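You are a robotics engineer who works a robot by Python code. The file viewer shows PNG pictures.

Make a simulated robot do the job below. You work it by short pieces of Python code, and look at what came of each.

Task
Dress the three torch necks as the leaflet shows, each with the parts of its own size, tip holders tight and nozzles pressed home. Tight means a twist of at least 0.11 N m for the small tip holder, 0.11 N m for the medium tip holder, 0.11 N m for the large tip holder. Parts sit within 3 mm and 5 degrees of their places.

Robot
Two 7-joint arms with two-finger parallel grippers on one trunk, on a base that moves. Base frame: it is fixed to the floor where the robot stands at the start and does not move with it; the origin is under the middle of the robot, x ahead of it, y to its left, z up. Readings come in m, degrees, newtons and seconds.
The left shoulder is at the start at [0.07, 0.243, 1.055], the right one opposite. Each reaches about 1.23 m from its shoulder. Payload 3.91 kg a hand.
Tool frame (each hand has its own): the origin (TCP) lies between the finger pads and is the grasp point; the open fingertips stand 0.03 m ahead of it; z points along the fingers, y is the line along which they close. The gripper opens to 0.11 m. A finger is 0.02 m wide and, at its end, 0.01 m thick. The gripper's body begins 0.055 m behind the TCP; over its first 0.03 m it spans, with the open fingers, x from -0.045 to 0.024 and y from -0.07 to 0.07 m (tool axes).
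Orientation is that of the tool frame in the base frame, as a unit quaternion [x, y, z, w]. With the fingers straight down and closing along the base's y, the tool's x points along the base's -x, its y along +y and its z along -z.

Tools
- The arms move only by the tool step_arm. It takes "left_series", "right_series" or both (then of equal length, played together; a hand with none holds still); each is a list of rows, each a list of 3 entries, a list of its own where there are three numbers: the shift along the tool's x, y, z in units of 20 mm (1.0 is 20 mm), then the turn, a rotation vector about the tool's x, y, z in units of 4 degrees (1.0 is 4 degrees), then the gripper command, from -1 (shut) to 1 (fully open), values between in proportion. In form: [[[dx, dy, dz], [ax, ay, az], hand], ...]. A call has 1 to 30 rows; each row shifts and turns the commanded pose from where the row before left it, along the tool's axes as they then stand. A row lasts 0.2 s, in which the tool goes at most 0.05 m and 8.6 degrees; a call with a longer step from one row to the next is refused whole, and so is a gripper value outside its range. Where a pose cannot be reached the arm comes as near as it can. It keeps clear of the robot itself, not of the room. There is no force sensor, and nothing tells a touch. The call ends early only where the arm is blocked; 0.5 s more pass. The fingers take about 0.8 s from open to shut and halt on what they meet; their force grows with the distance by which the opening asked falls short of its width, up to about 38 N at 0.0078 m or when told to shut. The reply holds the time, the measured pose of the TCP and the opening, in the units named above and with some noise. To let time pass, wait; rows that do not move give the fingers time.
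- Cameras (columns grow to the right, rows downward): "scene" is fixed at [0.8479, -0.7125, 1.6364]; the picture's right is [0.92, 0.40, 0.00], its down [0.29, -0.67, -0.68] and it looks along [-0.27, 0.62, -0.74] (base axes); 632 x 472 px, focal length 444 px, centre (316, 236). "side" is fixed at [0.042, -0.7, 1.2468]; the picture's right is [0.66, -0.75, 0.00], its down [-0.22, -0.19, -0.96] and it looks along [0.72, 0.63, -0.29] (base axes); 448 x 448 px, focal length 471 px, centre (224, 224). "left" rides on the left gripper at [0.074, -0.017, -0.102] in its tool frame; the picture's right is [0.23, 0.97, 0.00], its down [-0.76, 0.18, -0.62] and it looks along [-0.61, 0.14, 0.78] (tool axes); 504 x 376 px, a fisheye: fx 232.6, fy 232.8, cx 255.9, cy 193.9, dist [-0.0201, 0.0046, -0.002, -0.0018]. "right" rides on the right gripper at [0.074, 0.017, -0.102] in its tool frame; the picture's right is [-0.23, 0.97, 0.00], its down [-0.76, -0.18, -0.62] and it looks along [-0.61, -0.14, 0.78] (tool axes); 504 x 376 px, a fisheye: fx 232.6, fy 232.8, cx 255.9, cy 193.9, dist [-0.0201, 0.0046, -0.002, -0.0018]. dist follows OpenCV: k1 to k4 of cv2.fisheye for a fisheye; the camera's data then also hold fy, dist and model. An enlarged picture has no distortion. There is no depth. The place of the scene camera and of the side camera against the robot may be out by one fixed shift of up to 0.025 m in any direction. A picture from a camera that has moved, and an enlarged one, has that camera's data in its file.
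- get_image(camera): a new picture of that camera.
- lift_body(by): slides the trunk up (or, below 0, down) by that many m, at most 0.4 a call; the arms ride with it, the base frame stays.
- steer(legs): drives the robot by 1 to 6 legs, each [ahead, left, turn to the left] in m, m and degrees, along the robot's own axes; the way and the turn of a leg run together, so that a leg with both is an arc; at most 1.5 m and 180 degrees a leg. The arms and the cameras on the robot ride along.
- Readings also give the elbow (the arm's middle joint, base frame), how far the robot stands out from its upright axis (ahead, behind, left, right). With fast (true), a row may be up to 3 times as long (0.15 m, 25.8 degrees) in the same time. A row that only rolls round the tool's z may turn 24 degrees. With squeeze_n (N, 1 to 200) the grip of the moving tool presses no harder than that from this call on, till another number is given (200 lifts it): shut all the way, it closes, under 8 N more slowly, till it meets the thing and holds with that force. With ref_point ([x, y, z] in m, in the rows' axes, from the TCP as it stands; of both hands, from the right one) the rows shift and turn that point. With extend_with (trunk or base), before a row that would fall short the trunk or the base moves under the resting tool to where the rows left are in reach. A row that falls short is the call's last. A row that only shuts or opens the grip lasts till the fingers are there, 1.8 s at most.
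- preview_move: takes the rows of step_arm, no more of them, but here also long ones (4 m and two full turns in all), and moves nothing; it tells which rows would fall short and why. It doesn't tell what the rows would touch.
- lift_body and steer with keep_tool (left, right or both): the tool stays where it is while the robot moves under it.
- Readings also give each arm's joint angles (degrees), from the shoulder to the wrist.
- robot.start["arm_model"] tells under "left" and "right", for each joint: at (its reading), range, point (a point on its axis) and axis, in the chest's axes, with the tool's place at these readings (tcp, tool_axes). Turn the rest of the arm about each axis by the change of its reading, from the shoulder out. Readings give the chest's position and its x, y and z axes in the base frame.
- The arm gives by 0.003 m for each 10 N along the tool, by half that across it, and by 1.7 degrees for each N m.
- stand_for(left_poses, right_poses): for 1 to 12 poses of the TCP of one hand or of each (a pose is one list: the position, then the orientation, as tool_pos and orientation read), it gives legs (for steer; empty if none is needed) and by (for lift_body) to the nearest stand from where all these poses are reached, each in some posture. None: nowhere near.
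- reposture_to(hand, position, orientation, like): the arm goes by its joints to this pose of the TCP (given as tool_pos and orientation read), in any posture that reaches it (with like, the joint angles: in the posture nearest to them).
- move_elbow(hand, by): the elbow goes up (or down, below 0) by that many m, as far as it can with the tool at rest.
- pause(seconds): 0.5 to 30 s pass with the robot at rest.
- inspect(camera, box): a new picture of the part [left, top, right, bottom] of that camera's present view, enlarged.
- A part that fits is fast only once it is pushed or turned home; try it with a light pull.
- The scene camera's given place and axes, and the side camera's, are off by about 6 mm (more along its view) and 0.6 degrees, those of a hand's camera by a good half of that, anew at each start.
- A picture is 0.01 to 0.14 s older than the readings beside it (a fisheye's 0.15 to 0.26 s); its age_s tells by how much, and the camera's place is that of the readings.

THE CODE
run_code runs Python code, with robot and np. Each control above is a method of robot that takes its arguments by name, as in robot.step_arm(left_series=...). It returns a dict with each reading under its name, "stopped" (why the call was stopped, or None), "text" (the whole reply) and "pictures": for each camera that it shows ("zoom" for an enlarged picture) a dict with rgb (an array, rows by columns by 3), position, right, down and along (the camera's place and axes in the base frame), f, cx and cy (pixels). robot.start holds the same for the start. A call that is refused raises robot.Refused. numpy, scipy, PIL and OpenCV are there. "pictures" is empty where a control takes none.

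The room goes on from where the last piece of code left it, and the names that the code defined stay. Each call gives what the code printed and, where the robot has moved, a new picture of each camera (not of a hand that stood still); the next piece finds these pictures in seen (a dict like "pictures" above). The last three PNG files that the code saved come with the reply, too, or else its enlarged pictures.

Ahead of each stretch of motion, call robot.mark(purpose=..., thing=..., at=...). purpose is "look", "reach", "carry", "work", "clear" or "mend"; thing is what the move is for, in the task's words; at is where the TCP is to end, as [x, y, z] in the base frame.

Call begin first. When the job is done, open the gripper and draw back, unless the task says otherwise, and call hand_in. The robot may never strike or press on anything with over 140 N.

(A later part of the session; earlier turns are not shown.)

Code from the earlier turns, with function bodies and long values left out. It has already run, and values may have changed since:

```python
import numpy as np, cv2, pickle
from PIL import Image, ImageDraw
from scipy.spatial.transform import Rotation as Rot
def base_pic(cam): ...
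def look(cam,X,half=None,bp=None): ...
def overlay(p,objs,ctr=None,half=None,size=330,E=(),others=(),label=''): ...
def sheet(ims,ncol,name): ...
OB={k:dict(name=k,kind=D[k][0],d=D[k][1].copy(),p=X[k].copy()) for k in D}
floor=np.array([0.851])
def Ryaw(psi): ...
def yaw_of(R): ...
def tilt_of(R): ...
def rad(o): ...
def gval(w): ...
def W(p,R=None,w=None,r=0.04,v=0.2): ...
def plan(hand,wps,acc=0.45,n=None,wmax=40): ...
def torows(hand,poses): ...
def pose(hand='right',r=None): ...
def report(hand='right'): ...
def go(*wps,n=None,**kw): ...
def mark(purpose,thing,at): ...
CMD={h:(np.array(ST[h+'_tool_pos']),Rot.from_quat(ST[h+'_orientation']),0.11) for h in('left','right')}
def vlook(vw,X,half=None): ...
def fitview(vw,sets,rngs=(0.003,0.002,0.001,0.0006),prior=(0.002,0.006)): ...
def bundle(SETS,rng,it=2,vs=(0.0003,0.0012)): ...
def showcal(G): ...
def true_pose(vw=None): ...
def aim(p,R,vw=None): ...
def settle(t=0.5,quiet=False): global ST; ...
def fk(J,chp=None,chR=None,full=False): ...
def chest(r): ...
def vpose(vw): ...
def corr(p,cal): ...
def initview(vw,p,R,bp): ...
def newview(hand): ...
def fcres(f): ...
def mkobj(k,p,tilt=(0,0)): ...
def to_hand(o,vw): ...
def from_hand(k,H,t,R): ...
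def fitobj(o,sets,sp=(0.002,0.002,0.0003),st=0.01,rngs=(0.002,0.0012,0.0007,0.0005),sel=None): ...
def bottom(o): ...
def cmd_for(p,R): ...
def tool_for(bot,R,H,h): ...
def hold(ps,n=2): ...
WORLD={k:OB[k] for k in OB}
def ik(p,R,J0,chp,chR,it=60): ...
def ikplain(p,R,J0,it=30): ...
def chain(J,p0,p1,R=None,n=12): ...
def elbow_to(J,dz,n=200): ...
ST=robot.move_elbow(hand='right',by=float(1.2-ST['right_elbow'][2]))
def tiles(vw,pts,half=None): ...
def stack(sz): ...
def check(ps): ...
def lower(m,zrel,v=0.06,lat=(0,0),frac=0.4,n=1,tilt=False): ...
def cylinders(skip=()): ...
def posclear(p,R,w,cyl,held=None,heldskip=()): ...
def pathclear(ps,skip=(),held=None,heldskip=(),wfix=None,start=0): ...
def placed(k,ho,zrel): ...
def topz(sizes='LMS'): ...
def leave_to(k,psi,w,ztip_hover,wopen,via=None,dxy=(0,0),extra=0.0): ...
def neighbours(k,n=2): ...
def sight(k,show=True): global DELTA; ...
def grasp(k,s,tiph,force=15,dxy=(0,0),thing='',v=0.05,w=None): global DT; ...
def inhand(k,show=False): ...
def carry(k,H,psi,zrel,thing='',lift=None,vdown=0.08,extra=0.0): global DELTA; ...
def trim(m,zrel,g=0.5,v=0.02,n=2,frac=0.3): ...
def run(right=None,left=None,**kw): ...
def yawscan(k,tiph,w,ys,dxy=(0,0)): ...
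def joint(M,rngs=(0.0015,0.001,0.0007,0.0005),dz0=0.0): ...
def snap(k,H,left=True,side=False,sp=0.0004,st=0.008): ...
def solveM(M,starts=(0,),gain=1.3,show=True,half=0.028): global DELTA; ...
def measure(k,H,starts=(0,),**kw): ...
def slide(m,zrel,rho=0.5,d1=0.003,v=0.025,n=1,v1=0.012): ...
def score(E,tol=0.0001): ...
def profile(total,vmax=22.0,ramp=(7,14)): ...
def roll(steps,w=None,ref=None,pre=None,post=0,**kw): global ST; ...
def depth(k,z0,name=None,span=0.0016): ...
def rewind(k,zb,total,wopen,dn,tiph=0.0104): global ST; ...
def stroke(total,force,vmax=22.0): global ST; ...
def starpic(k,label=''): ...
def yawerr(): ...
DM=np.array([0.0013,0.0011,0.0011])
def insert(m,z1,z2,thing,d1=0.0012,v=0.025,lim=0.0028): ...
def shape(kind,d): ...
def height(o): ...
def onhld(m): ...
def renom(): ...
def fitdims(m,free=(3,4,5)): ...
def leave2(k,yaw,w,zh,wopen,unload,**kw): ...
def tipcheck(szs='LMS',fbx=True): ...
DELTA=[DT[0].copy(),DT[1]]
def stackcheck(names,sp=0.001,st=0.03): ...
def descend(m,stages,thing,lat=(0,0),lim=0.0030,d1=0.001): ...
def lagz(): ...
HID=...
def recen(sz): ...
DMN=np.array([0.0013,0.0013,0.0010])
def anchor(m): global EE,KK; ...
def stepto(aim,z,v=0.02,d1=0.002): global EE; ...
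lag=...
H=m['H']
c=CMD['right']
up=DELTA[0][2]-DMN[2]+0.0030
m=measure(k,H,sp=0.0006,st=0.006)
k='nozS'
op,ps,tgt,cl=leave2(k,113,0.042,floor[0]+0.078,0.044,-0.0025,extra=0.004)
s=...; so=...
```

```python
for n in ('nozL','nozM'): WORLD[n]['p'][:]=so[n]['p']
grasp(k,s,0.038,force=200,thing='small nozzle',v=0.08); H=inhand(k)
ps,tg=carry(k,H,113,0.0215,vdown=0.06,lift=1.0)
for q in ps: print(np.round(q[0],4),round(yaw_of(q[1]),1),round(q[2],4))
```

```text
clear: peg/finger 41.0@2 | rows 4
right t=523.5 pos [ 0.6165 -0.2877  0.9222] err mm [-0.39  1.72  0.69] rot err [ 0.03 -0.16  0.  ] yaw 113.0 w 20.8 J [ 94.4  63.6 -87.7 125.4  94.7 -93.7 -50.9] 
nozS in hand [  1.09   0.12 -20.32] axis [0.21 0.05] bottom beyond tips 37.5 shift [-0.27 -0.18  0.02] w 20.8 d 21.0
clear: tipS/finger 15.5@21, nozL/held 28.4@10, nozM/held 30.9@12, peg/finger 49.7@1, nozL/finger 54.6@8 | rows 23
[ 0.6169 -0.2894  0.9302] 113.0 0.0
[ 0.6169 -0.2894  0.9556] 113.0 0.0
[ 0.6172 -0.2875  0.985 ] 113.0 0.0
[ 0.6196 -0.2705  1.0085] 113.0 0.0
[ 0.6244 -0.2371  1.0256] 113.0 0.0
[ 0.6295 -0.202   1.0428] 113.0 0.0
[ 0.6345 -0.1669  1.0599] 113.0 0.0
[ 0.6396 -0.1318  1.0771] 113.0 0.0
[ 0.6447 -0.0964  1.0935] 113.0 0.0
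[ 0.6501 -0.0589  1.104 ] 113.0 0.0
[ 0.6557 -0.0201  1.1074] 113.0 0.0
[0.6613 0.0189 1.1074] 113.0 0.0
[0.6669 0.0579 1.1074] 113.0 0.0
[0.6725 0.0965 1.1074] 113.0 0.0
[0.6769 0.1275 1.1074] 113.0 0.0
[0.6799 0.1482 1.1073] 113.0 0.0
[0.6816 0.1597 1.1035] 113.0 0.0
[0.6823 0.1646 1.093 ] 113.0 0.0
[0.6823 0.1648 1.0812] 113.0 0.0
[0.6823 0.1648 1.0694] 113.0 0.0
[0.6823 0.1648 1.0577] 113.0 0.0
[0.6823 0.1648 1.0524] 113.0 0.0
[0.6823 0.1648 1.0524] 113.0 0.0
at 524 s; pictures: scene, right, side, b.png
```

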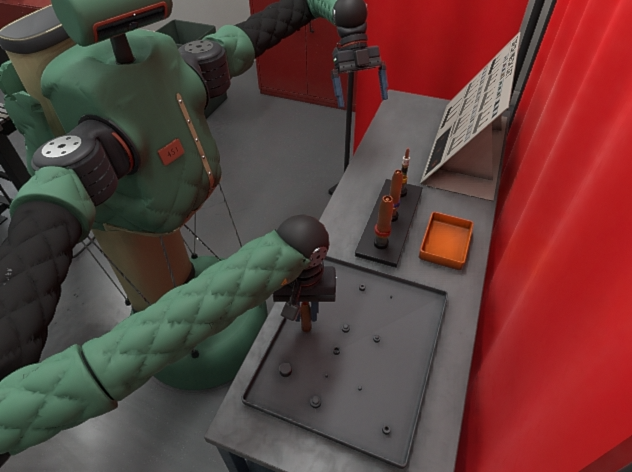

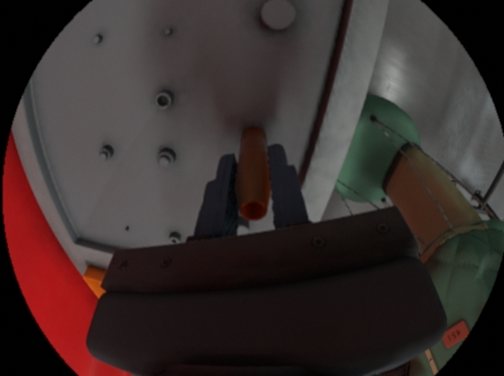

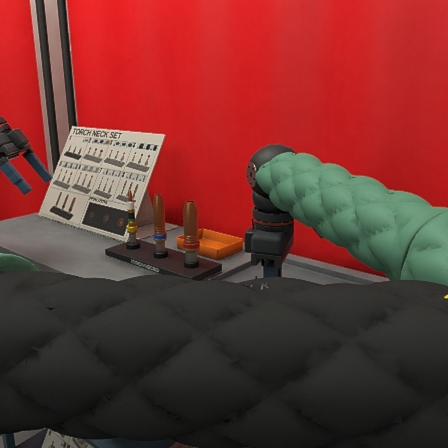

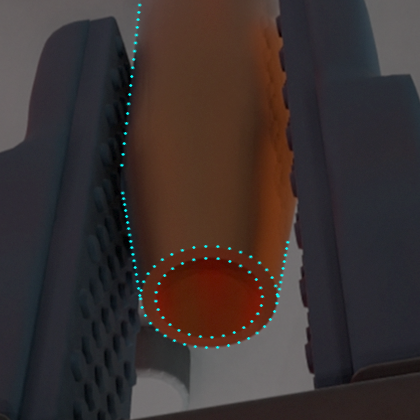

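```python
recen('S')
mark('carry','small nozzle',tg); run(right=ps); settle(quiet=True)
m=measure(k,H,sp=0.0004,st=0.006)
for o in stack('S'): print(o['name'],np.round((o['p']-OB['neckS']['p'])*1000,2))
```

```text
right t=528.4 pos [0.683  0.1662 1.053 ] err mm [0.7  1.43 0.55] rot err [-0.19 -0.29 -0.25] yaw 112.7 w 20.8 J [104.7  13.1 -86.3  96.1 104.4 -95.1 -28.7] 
nozS bottom-neck top mm [ 0.4   0.14 21.64] tilt [-0.2  -0.03] in-hand change [ 0.08  0.03 -0.  ] | med res  right 0.02(61) right 0.02(33) right 0.05(129) left 0.04(63) scene 0.10(151)
   view c [0.52 0.18 0.36] DELTA [1.43 1.33 1.03] [-0.24 -0.25 -0.29]
neckS [0. 0. 0.]
ringS [ -0.6   -0.32 -42.71]
grnS [  0.23  -0.22 -25.31]
slvS [ 0.3   0.01 -8.91]
hldS [-0.2  -0.4  17.63]
difS [-0.24  0.5  16.08]
tipS [-0.39  0.48 43.36]
at 529 s; pictures: scene, right, side, a.png
```

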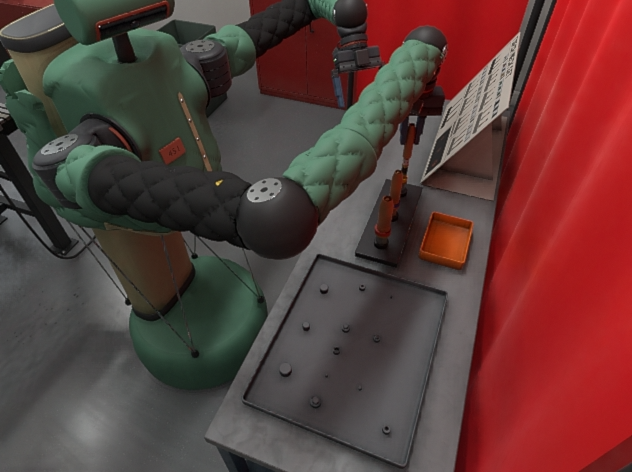

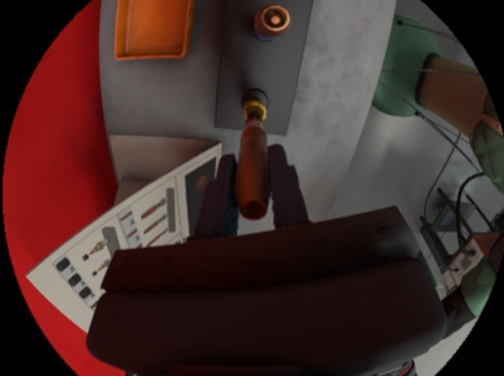

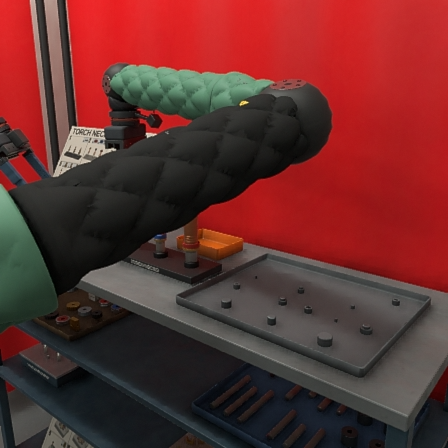

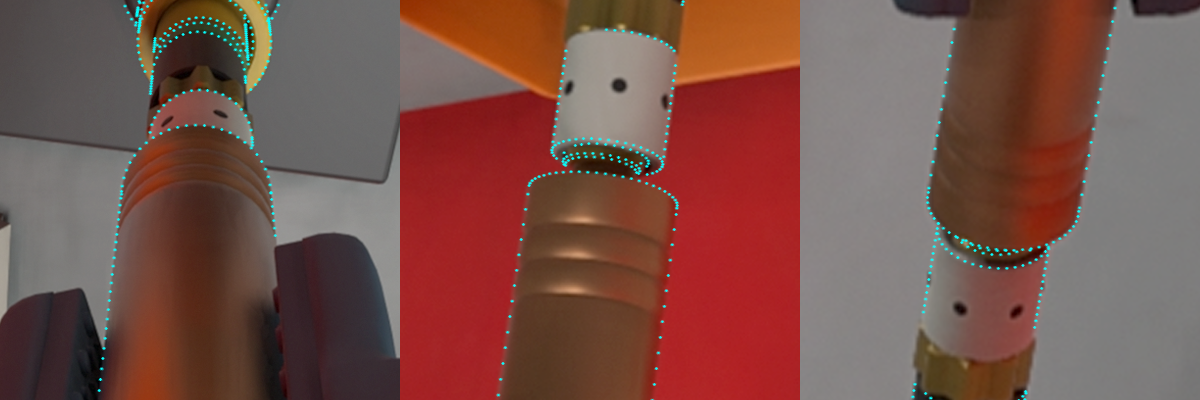

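```python
H=m['H']; anchor(m); mark('carry','small nozzle',CMD['right'][0]+DMN+[0,0,-0.058])
lag=stepto((-0.15,0.35),11.3,v=0.015,d1=0.0015)
if lag<2.4: lag=stepto((0.1,0.05),-4.8,v=0.03,d1=0.005)
settle(quiet=True); m=measure(k,H,sp=0.0004,st=0.006)
```

```text
to (-0.15, 0.35) 11.3 rows 4 err [-1.2  0.2 -1. ]
to (0.1, 0.05) -4.8 rows 5 err [ 1.9 -1.   4.4]
nozS bottom-neck top mm [ 1.75  0.18 -0.68] tilt [0.04 0.14] in-hand change [-0.09 -0.06  0.03] | med res  right 0.04(56) right 0.04(36) right 0.06(128) left 0.05(56) scene 0.10(140)
   view c [-0.53  0.03  0.09] DELTA [2.91 1.64 5.15] [-0.27 -0.1  -0.32]
at 532 s; pictures: scene, right, side, a.png
```

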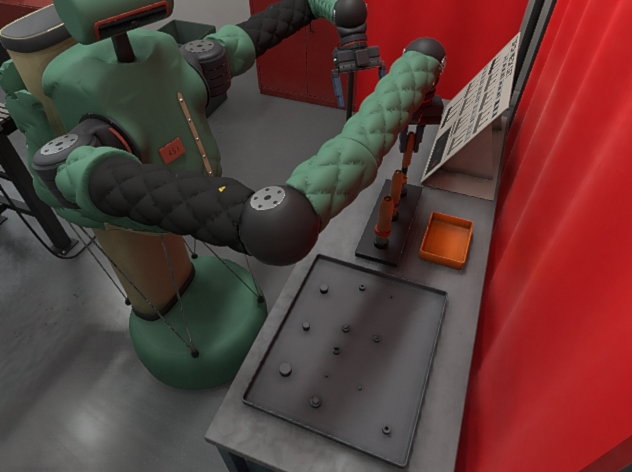

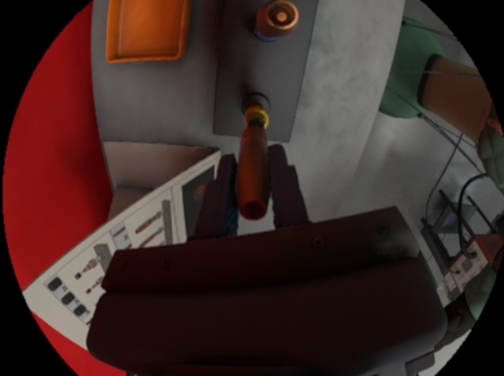

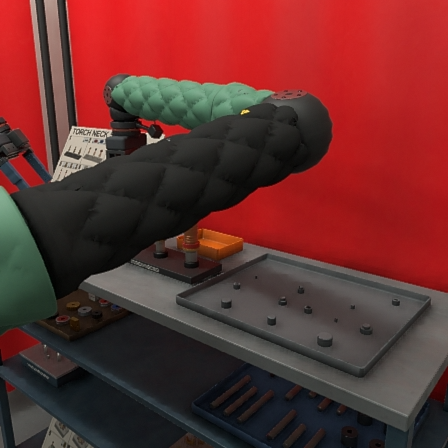

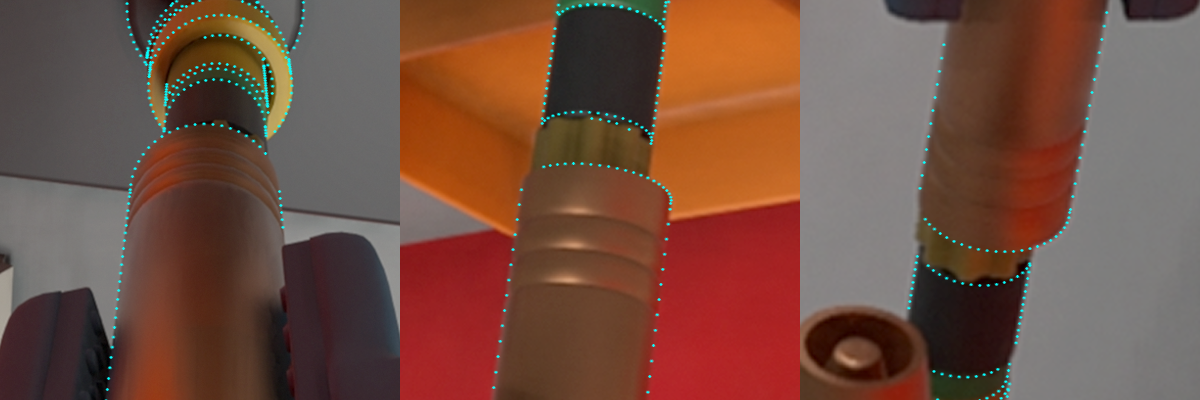

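```python
H=m['H']; c=CMD['right']
ps=plan('right',[W(c[0]+[-0.0007,-0.0001,0.002],r=0.0005,v=0.012),W(c[0]+[-0.0018,-0.0002,0.002],r=0.0005,v=0.005),W(c[0]+[-0.0009,-0.0001,-0.0007],v=0.010)])
run(right=ps); print(len(ps),lagz())
settle(quiet=True); m=measure(k,H,sp=0.0004,st=0.006)
```

```text
right t=532.8 pos [0.6852 0.1656 1.0312] err mm [3.62 1.07 5.86] rot err [-0.03 -0.67 -0.16] yaw 112.8 w 20.8 J [103.2  13.3 -86.9  97.  102.5 -94.1 -28.2] 
4 0.004761427006403907
nozS bottom-neck top mm [ 1.72  0.2  -0.57] tilt [-0.67 -0.11] in-hand change [-0.02  0.06 -0.03] | med res  right 0.04(56) right 0.03(36) right 0.05(129) left 0.05(57) scene 0.10(141)
   view c [-0.18  0.22 -0.17] DELTA [2.94 1.45 5.92] [-0.06 -0.66 -0.35]
at 533 s; pictures: scene, side, a.png
```

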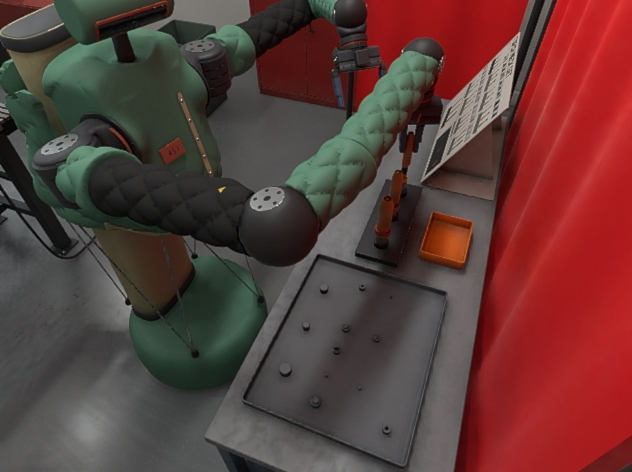

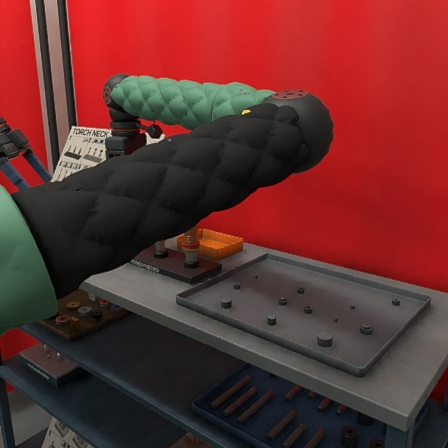

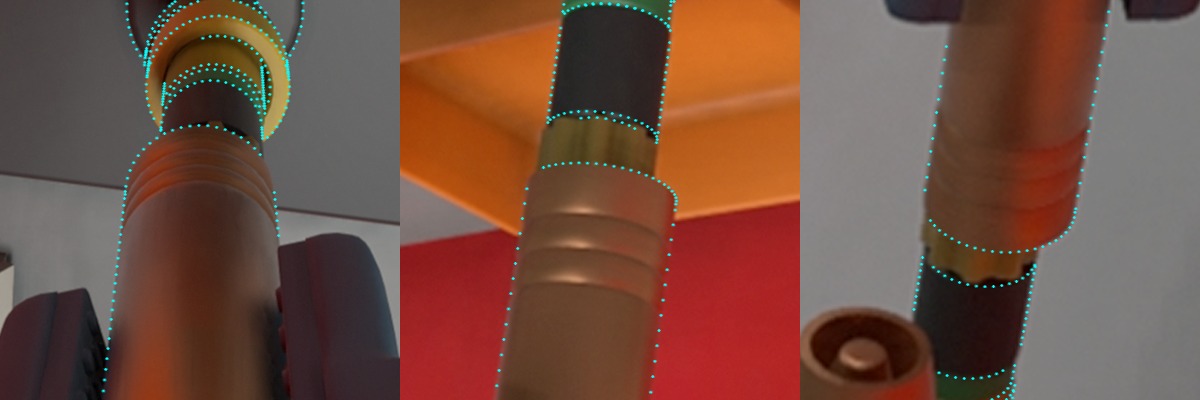

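```python
H=m['H']; c=CMD['right']
mark('mend','small nozzle',c[0]+DMN+[0.0002,0,0.0068])
run(right=plan('right',[W(c[0]+[0.0002,0,0.0068],v=0.02)]))
settle(quiet=True); m=measure(k,H,sp=0.0004,st=0.006)
```

```text
right t=534.2 pos [0.6828 0.1652 1.0329] err mm [1.02 0.67 0.76] rot err [-0.   -0.   -0.16] yaw 112.8 w 20.8 J [103.7  13.3 -87.2  96.8 103.5 -94.  -28.4] 
nozS bottom-neck top mm [ 0.17 -0.29  0.48] tilt [-0.03 -0.1 ] in-hand change [ 0.01  0.03 -0.05] | med res  right 0.03(61) right 0.05(41) right 0.06(129) left 0.05(61) scene 0.09(145)
   view c [ 0.63  0.46 -0.06] DELTA [1.96 0.99 0.12] [-0.11  0.   -0.35]
at 535 s; pictures: scene, side, a.png
```

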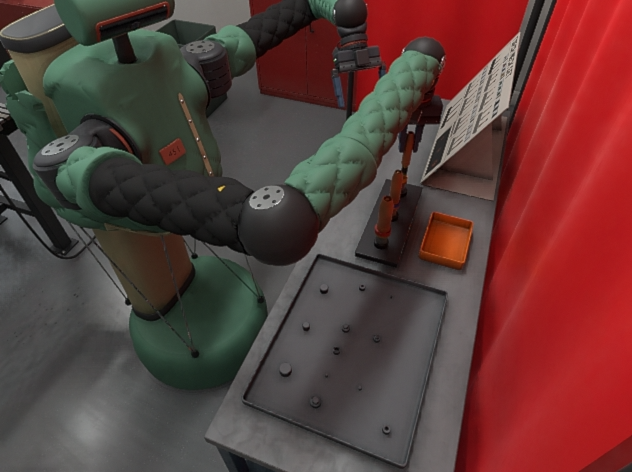

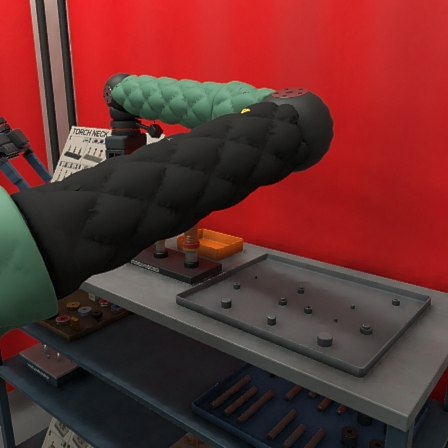

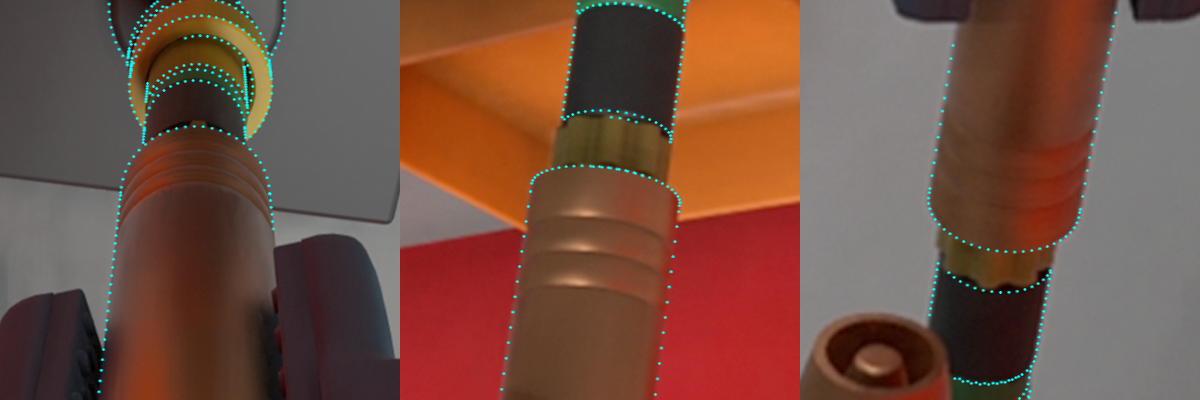

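```python
H=m['H']; anchor(m); EE=EE*1.6; mark('carry','small nozzle',CMD['right'][0]+DMN+[0,0,-0.037])
lag=stepto((0.0,-0.05),-4.6,v=0.012,d1=0.001)
settle(quiet=True); m=measure(k,H,sp=0.0004,st=0.006)
if m['off'][2]<-0.002:
    H=m['H']; anchor(m); EE=EE*1.4
    lag=stepto((0.3,0.0),-13.2,v=0.012,d1=0.0008)
    if lag<2.4: lag=stepto((0.2,-0.05),-22.0,v=0.03,d1=0.004)
    settle(quiet=True); m=measure(k,H,sp=0.0004,st=0.006)
```

```text
to (0.0, -0.05) -4.6 rows 3 err [ 1.1  0.9 -1.8]
nozS bottom-neck top mm [ 0.44  0.08 -5.85] tilt [-0.06 -0.09] in-hand change [-0.02  0.    0.03] | med res  right 0.04(61) right 0.03(41) right 0.06(129) left 0.05(63) scene 0.10(145)
   view c [-0.05 -0.79  0.32] DELTA [ 2.24  1.17 -0.22] [-0.09 -0.02 -0.35]
to (0.3, 0.0) -13.2 rows 4 err [ 0.   1.3 -2.1]
to (0.2, -0.05) -22.0 rows 3 err [ 0.1  0.7 -0.2]
nozS bottom-neck top mm [ -0.2   -0.27 -22.51] tilt [-0.06  0.01] in-hand change [-0.19 -0.05  0.21] | med res  right 0.05(62) right 0.05(47) right 0.06(130) left 0.04(64) scene 0.10(132)
   view c [-0.34 -0.03  0.2 ] DELTA [1.18 1.4  0.71] [-0.07  0.01 -0.34]
at 539 s; pictures: scene, right, side, a.png
```

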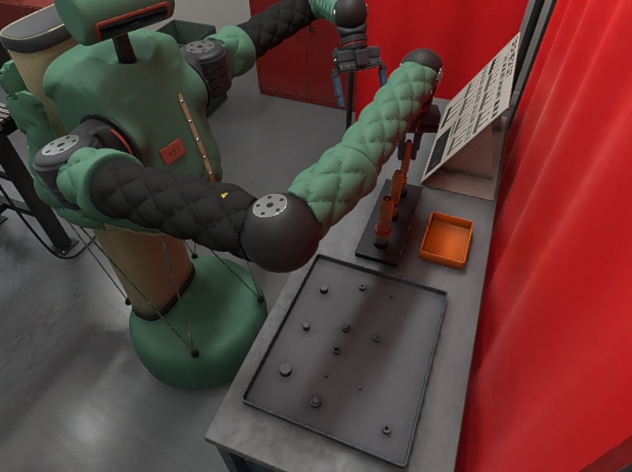

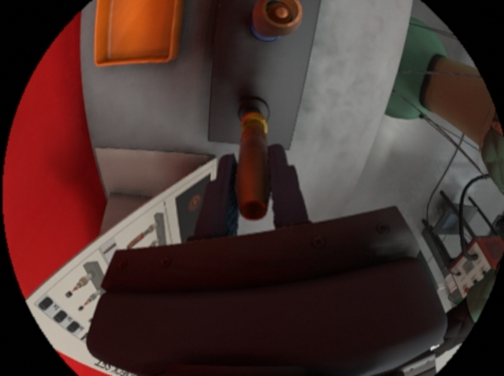

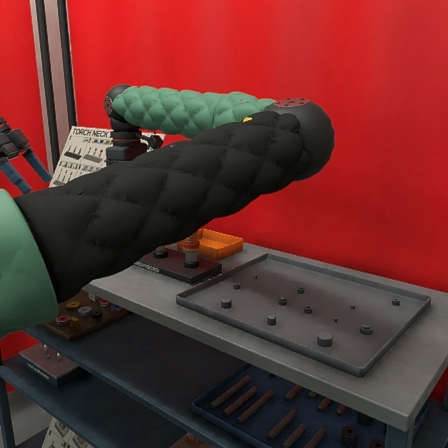

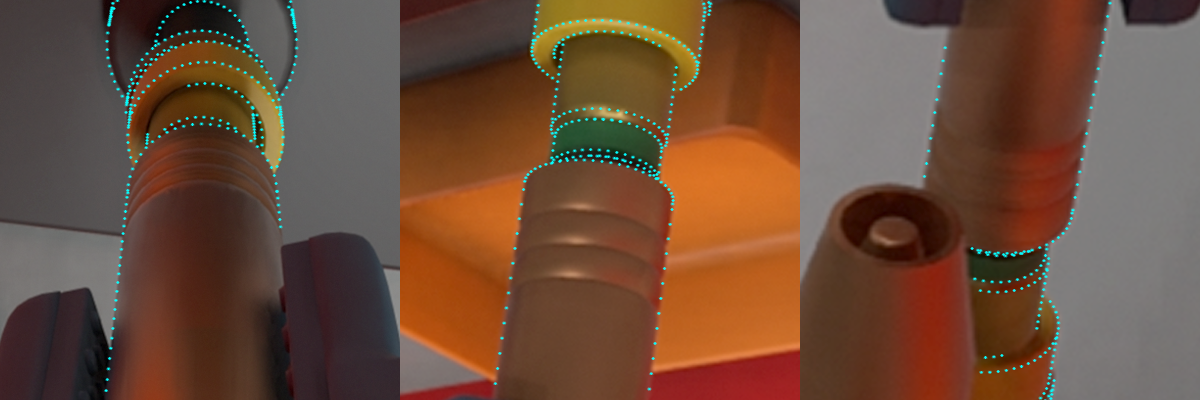

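```python
H=m['H']; anchor(m)
lag=stepto((0.0,-0.05),-29.3,v=0.014,d1=0.001)
if lag<2.0: lag=stepto((0.0,0.0),-35.3,v=0.012,d1=0.0006)
if lag<2.0:
    c=CMD['right']; mark('work','small nozzle',c[0]+DMN+[0,0,-0.007])
    run(right=hold(plan('right',[W(c[0]+[0,0,-0.0172],v=0.016)]),1))
settle(quiet=True); m=measure(k,H,sp=0.0006,st=0.006)
```

```text
to (0.0, -0.05) -29.3 rows 3 err [ 0.6  0.3 -0.1]
to (0.0, 0.0) -35.3 rows 3 err [-0.1  0.2  1.6]
right t=542.3 pos [0.6832 0.1666 0.9888] err mm [ 1.09  2.23 10.27] rot err [ 0.13 -0.22 -0.41] yaw 112.6 w 21.5 J [101.3  13.5 -89.1  98.1 100.8 -91.5 -27.7] 
nozS bottom-neck top mm [  0.12  -0.42 -42.89] tilt [-0.34  0.43] in-hand change [-0.46 -0.13 -1.17] | med res  right 0.05(56) right 0.08(45) right 0.06(129) left 0.06(36) scene 0.10(105)
   view c [-0.01 -0.85 -0.44] DELTA [1.3  1.2  9.44] [ 0.05 -0.24 -0.48]
at 543 s; pictures: scene, right, side, a.png
```

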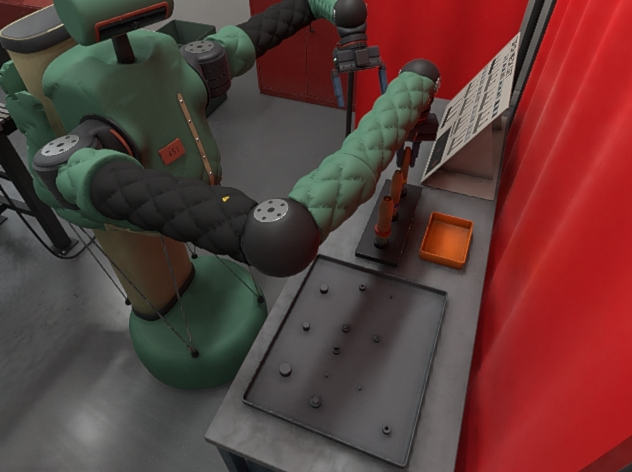

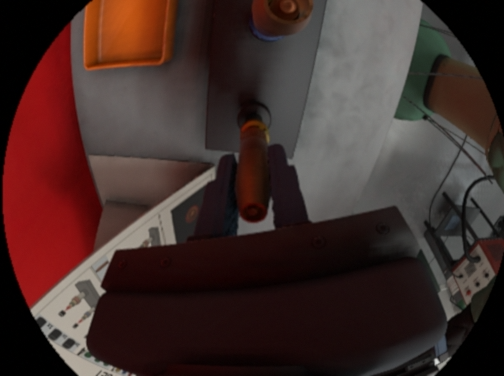

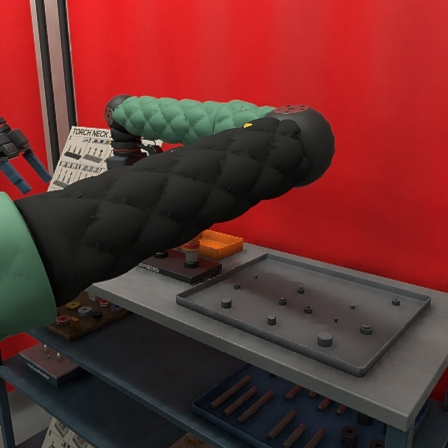

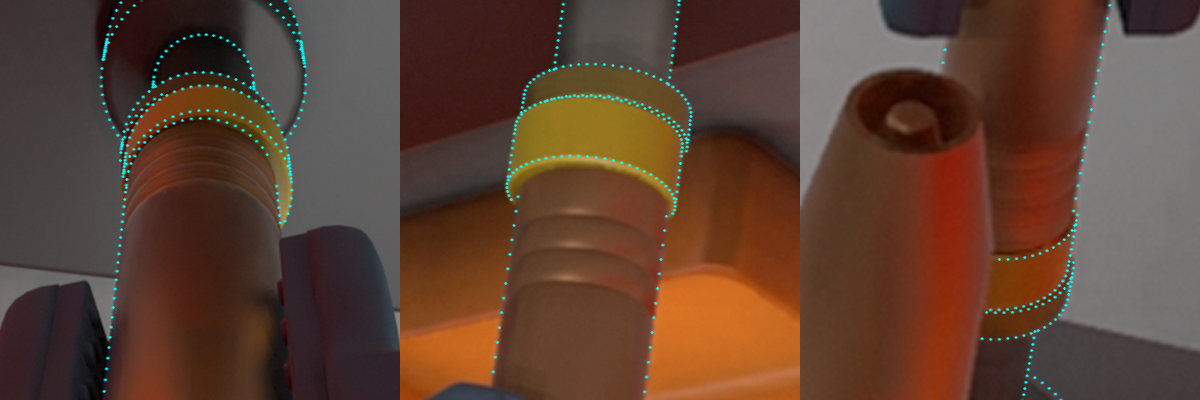

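```python
H=m['H']; c=CMD['right']
up=DELTA[0][2]-DMN[2]+0.0032
mark('work','small nozzle',c[0]+DMN+[0,0,up]); run(right=hold(plan('right',[W(c[0]+[0,0,up],v=0.025)]),1)); print(lagz())
settle(quiet=True); m=measure(k,H,sp=0.0006,st=0.006)
```

```text
right t=543.7 pos [0.6835 0.1667 0.9888] err mm [ 1.39  2.33 -1.37] rot err [ 0.16  0.03 -0.16] yaw 112.8 w 20.9 J [101.3  13.6 -88.9  98.3 101.  -91.7 -27.8] 
-0.002472663551575948
nozS bottom-neck top mm [  0.14  -0.49 -42.82] tilt [-0.21  0.47] in-hand change [-0.12 -0.    0.04] | med res  right 0.06(55) right 0.05(44) right 0.06(123) left 0.10(37) scene 0.12(103)
   view c [ 0.15 -0.05 -0.39] DELTA [ 1.51  1.1  -2.1 ] [ 0.11 -0.07 -0.32]
at 544 s; pictures: scene, side, a.png
```

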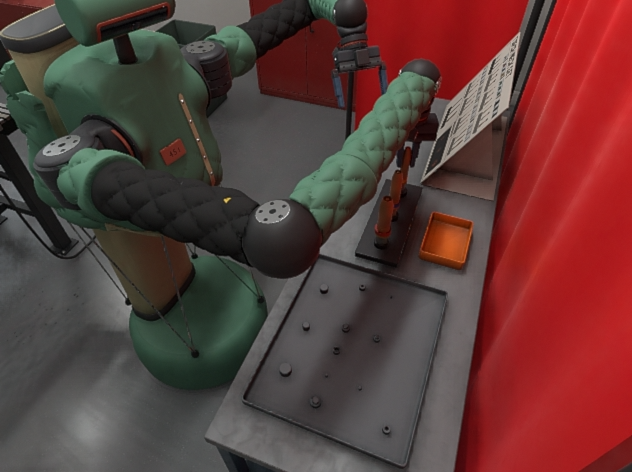

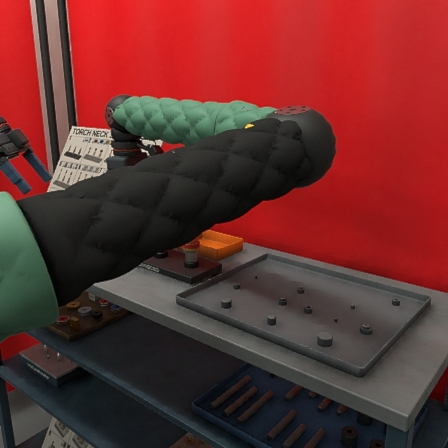

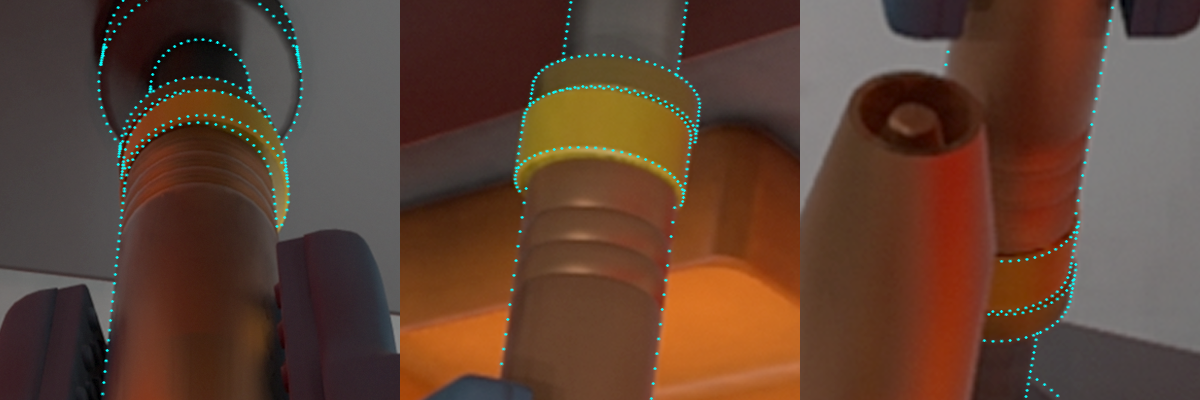

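```python
placed('nozS',m['ho'],-0.0424); WORLD['nozS']['p'][:2]=OB['neckS']['p'][:2]
for n in ('tipS','difS','hldS','slvS','grnS'): HID[n]=WORLD.pop(n)
c=CMD['right']; u=(c[0]+[0,0,-0.0025],c[1],0.0); op=[u,(u[0],u[1],0.044)]
CMD['right']=op[-1]; DELTA=[DMN.copy(),Rot.identity()]; end=np.array([0.58,-0.28,1.03])
ps=plan('right',[W([c[0][0],c[0][1],1.075],r=0.018,v=0.15),W([0.63,0.0,1.08],w=0.09,r=0.06),W(end,Ryaw(95),0.11)])
cl=pathclear(ps); CMD['right']=c; check(op+ps)
for q in ps: print(np.round(q[0],4),round(yaw_of(q[1]),1),round(q[2],4))
if cl>0.006:
    mark('clear','small nozzle',end); run(right=op,quiet=True); run(right=ps); settle(quiet=True)
    so=stackcheck(['nozL','nozM','nozS','ringL','ringM','ringS'],st=0.02)
    print(ST['left_gripper_width'],ST['right_gripper_width'],pose('left')[0])
```

```text
clear: nozS/finger 11.4@0, nozL/finger 27.6@10, nozM/finger 37.5@8, nozL/upfinger 50.4@11, nozL/body 102.2@12 | rows 18
[0.6821 0.1644 0.9957] 113.0 0.044
[0.6821 0.1644 1.0194] 113.0 0.044
[0.6821 0.1644 1.0478] 113.0 0.044
[0.6797 0.1567 1.0733] 113.0 0.0441
[0.6692 0.1235 1.0762] 113.0 0.0554
[0.6577 0.0875 1.0773] 113.0 0.0655
[0.6463 0.0514 1.0784] 113.0 0.0753
[0.6359 0.015  1.0779] 113.0 0.0834
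[ 0.6269 -0.0216  1.075 ] 112.4 0.0907
[ 0.6196 -0.0583  1.0696] 109.3 0.0942
[ 0.613 -0.095  1.063] 106.9 0.0968
[ 0.6065 -0.1317  1.0565] 104.5 0.0994
[ 0.5999 -0.1684  1.0499] 102.2 0.102
[ 0.5934 -0.2051  1.0434] 99.8 0.1046
[ 0.5875 -0.2378  1.0375] 97.7 0.107
[ 0.5833 -0.2613  1.0333] 96.2 0.1087
[ 0.5808 -0.2753  1.0308] 95.3 0.1097
[ 0.58 -0.28  1.03] 95.0 0.11
right t=549.0 pos [ 0.5795 -0.2777  1.0306] err mm [-0.5  2.3  0.6] rot err [ 0.32  0.18 -0.22] yaw 94.8 w 108.7 J [104.6  63.4 -85.2 127.1 106.1 -99.8 -29.4] 
nozL bottom [  0.05  -0.01 -42.36] top 45.51 [-0.03  0.  ]
nozM bottom [  0.07  -0.01 -42.38] top 45.5 [-0.06 -0.08]
nozS bottom [  0.08   0.05 -42.33] top 45.49 [-0.15 -0.26]
ringL bottom [ -0.48  -0.62 -52.06] top -42.98 [-0.    0.04]
ringM bottom [  0.43   0.48 -52.15] top -43.03 [-0.02  0.03]
ringS bottom [ -0.57  -0.12 -52.04] top -42.92 [-0.06  0.  ]
0.1099 0.1087 [0.5186 0.3023 1.0504]
at 550 s; pictures: scene, right, side, b.png
```

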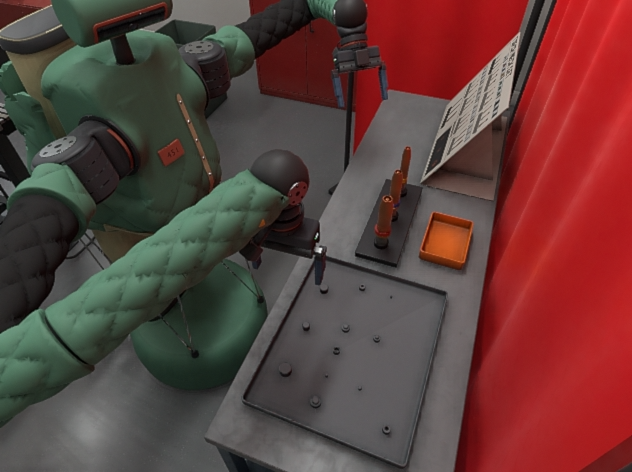

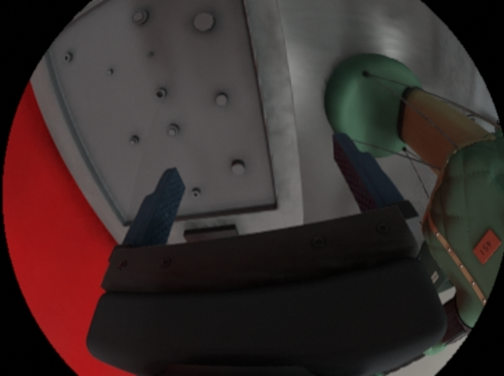

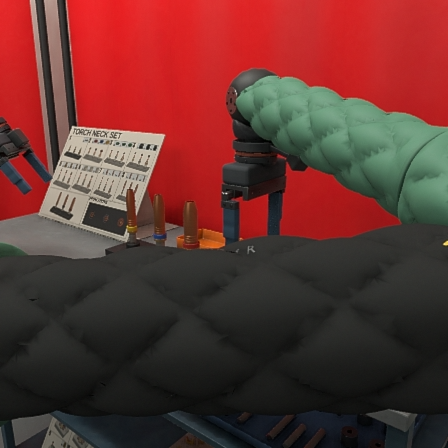

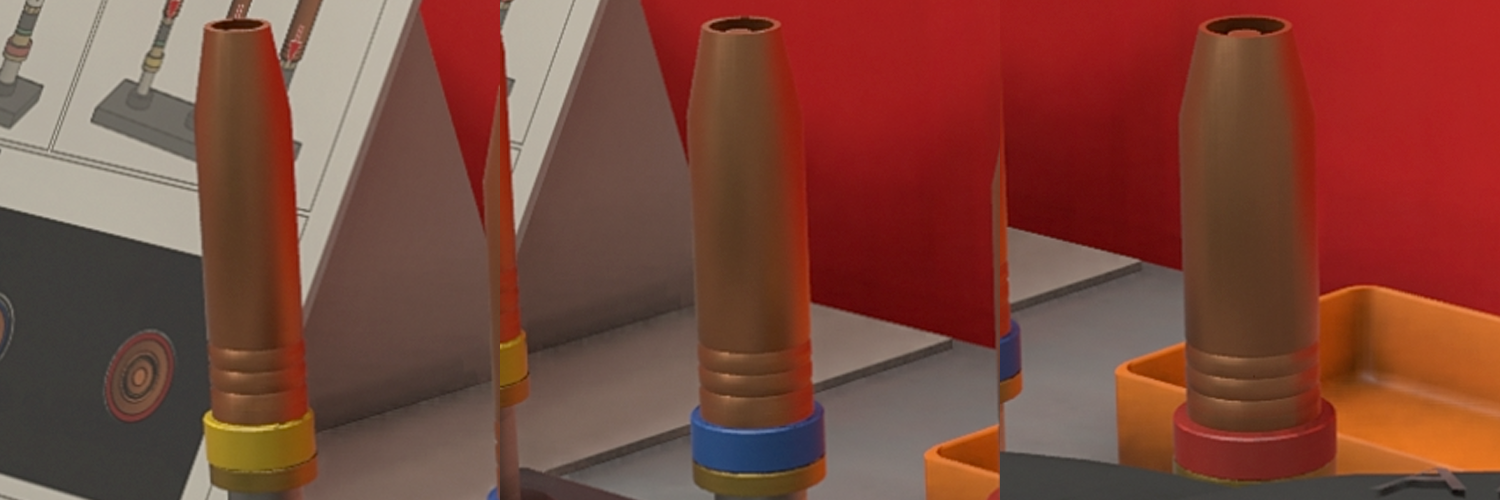

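```python
ims=[]
for sz in 'SML':
    X=OB['neck'+sz]['p']+[0,0,0.04]; p=look('scene',X); ims.append((255*(overlay(p,[],X,0.02,380)/255.)**(1/1.4)).astype(np.uint8))
sheet(ims,3,'a.png')
now=base_pic('scene')['rgb']; st=robot.start['pictures']['scene']['rgb']
Image.fromarray(np.hstack([st[80:472,220:520],now[80:472,220:520]])).resize((1200,784),Image.LANCZOS).save('b.png')
```

```text
at 550 s; pictures: a.png, b.png
```

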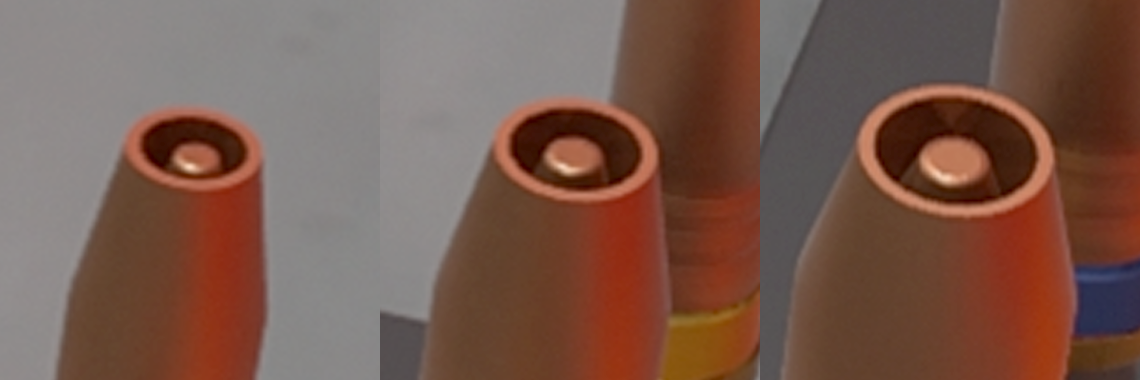

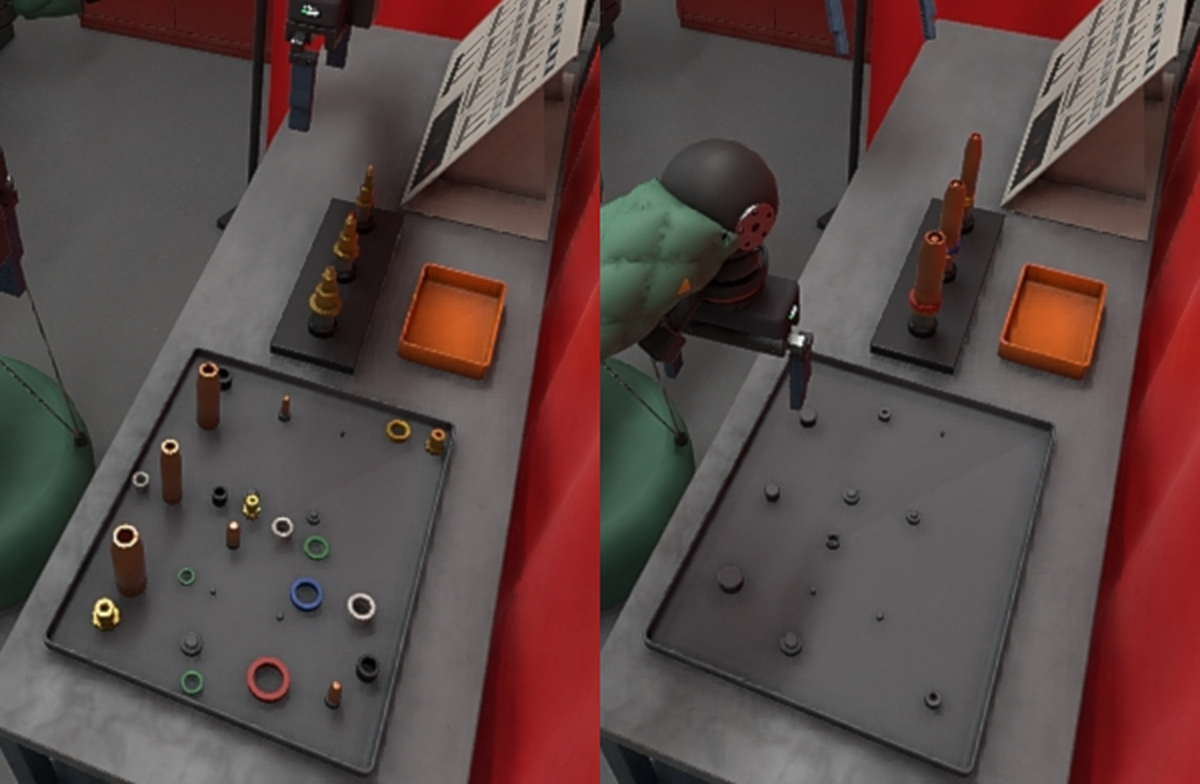

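Request:
hand_in()

```text
Handed in.
```

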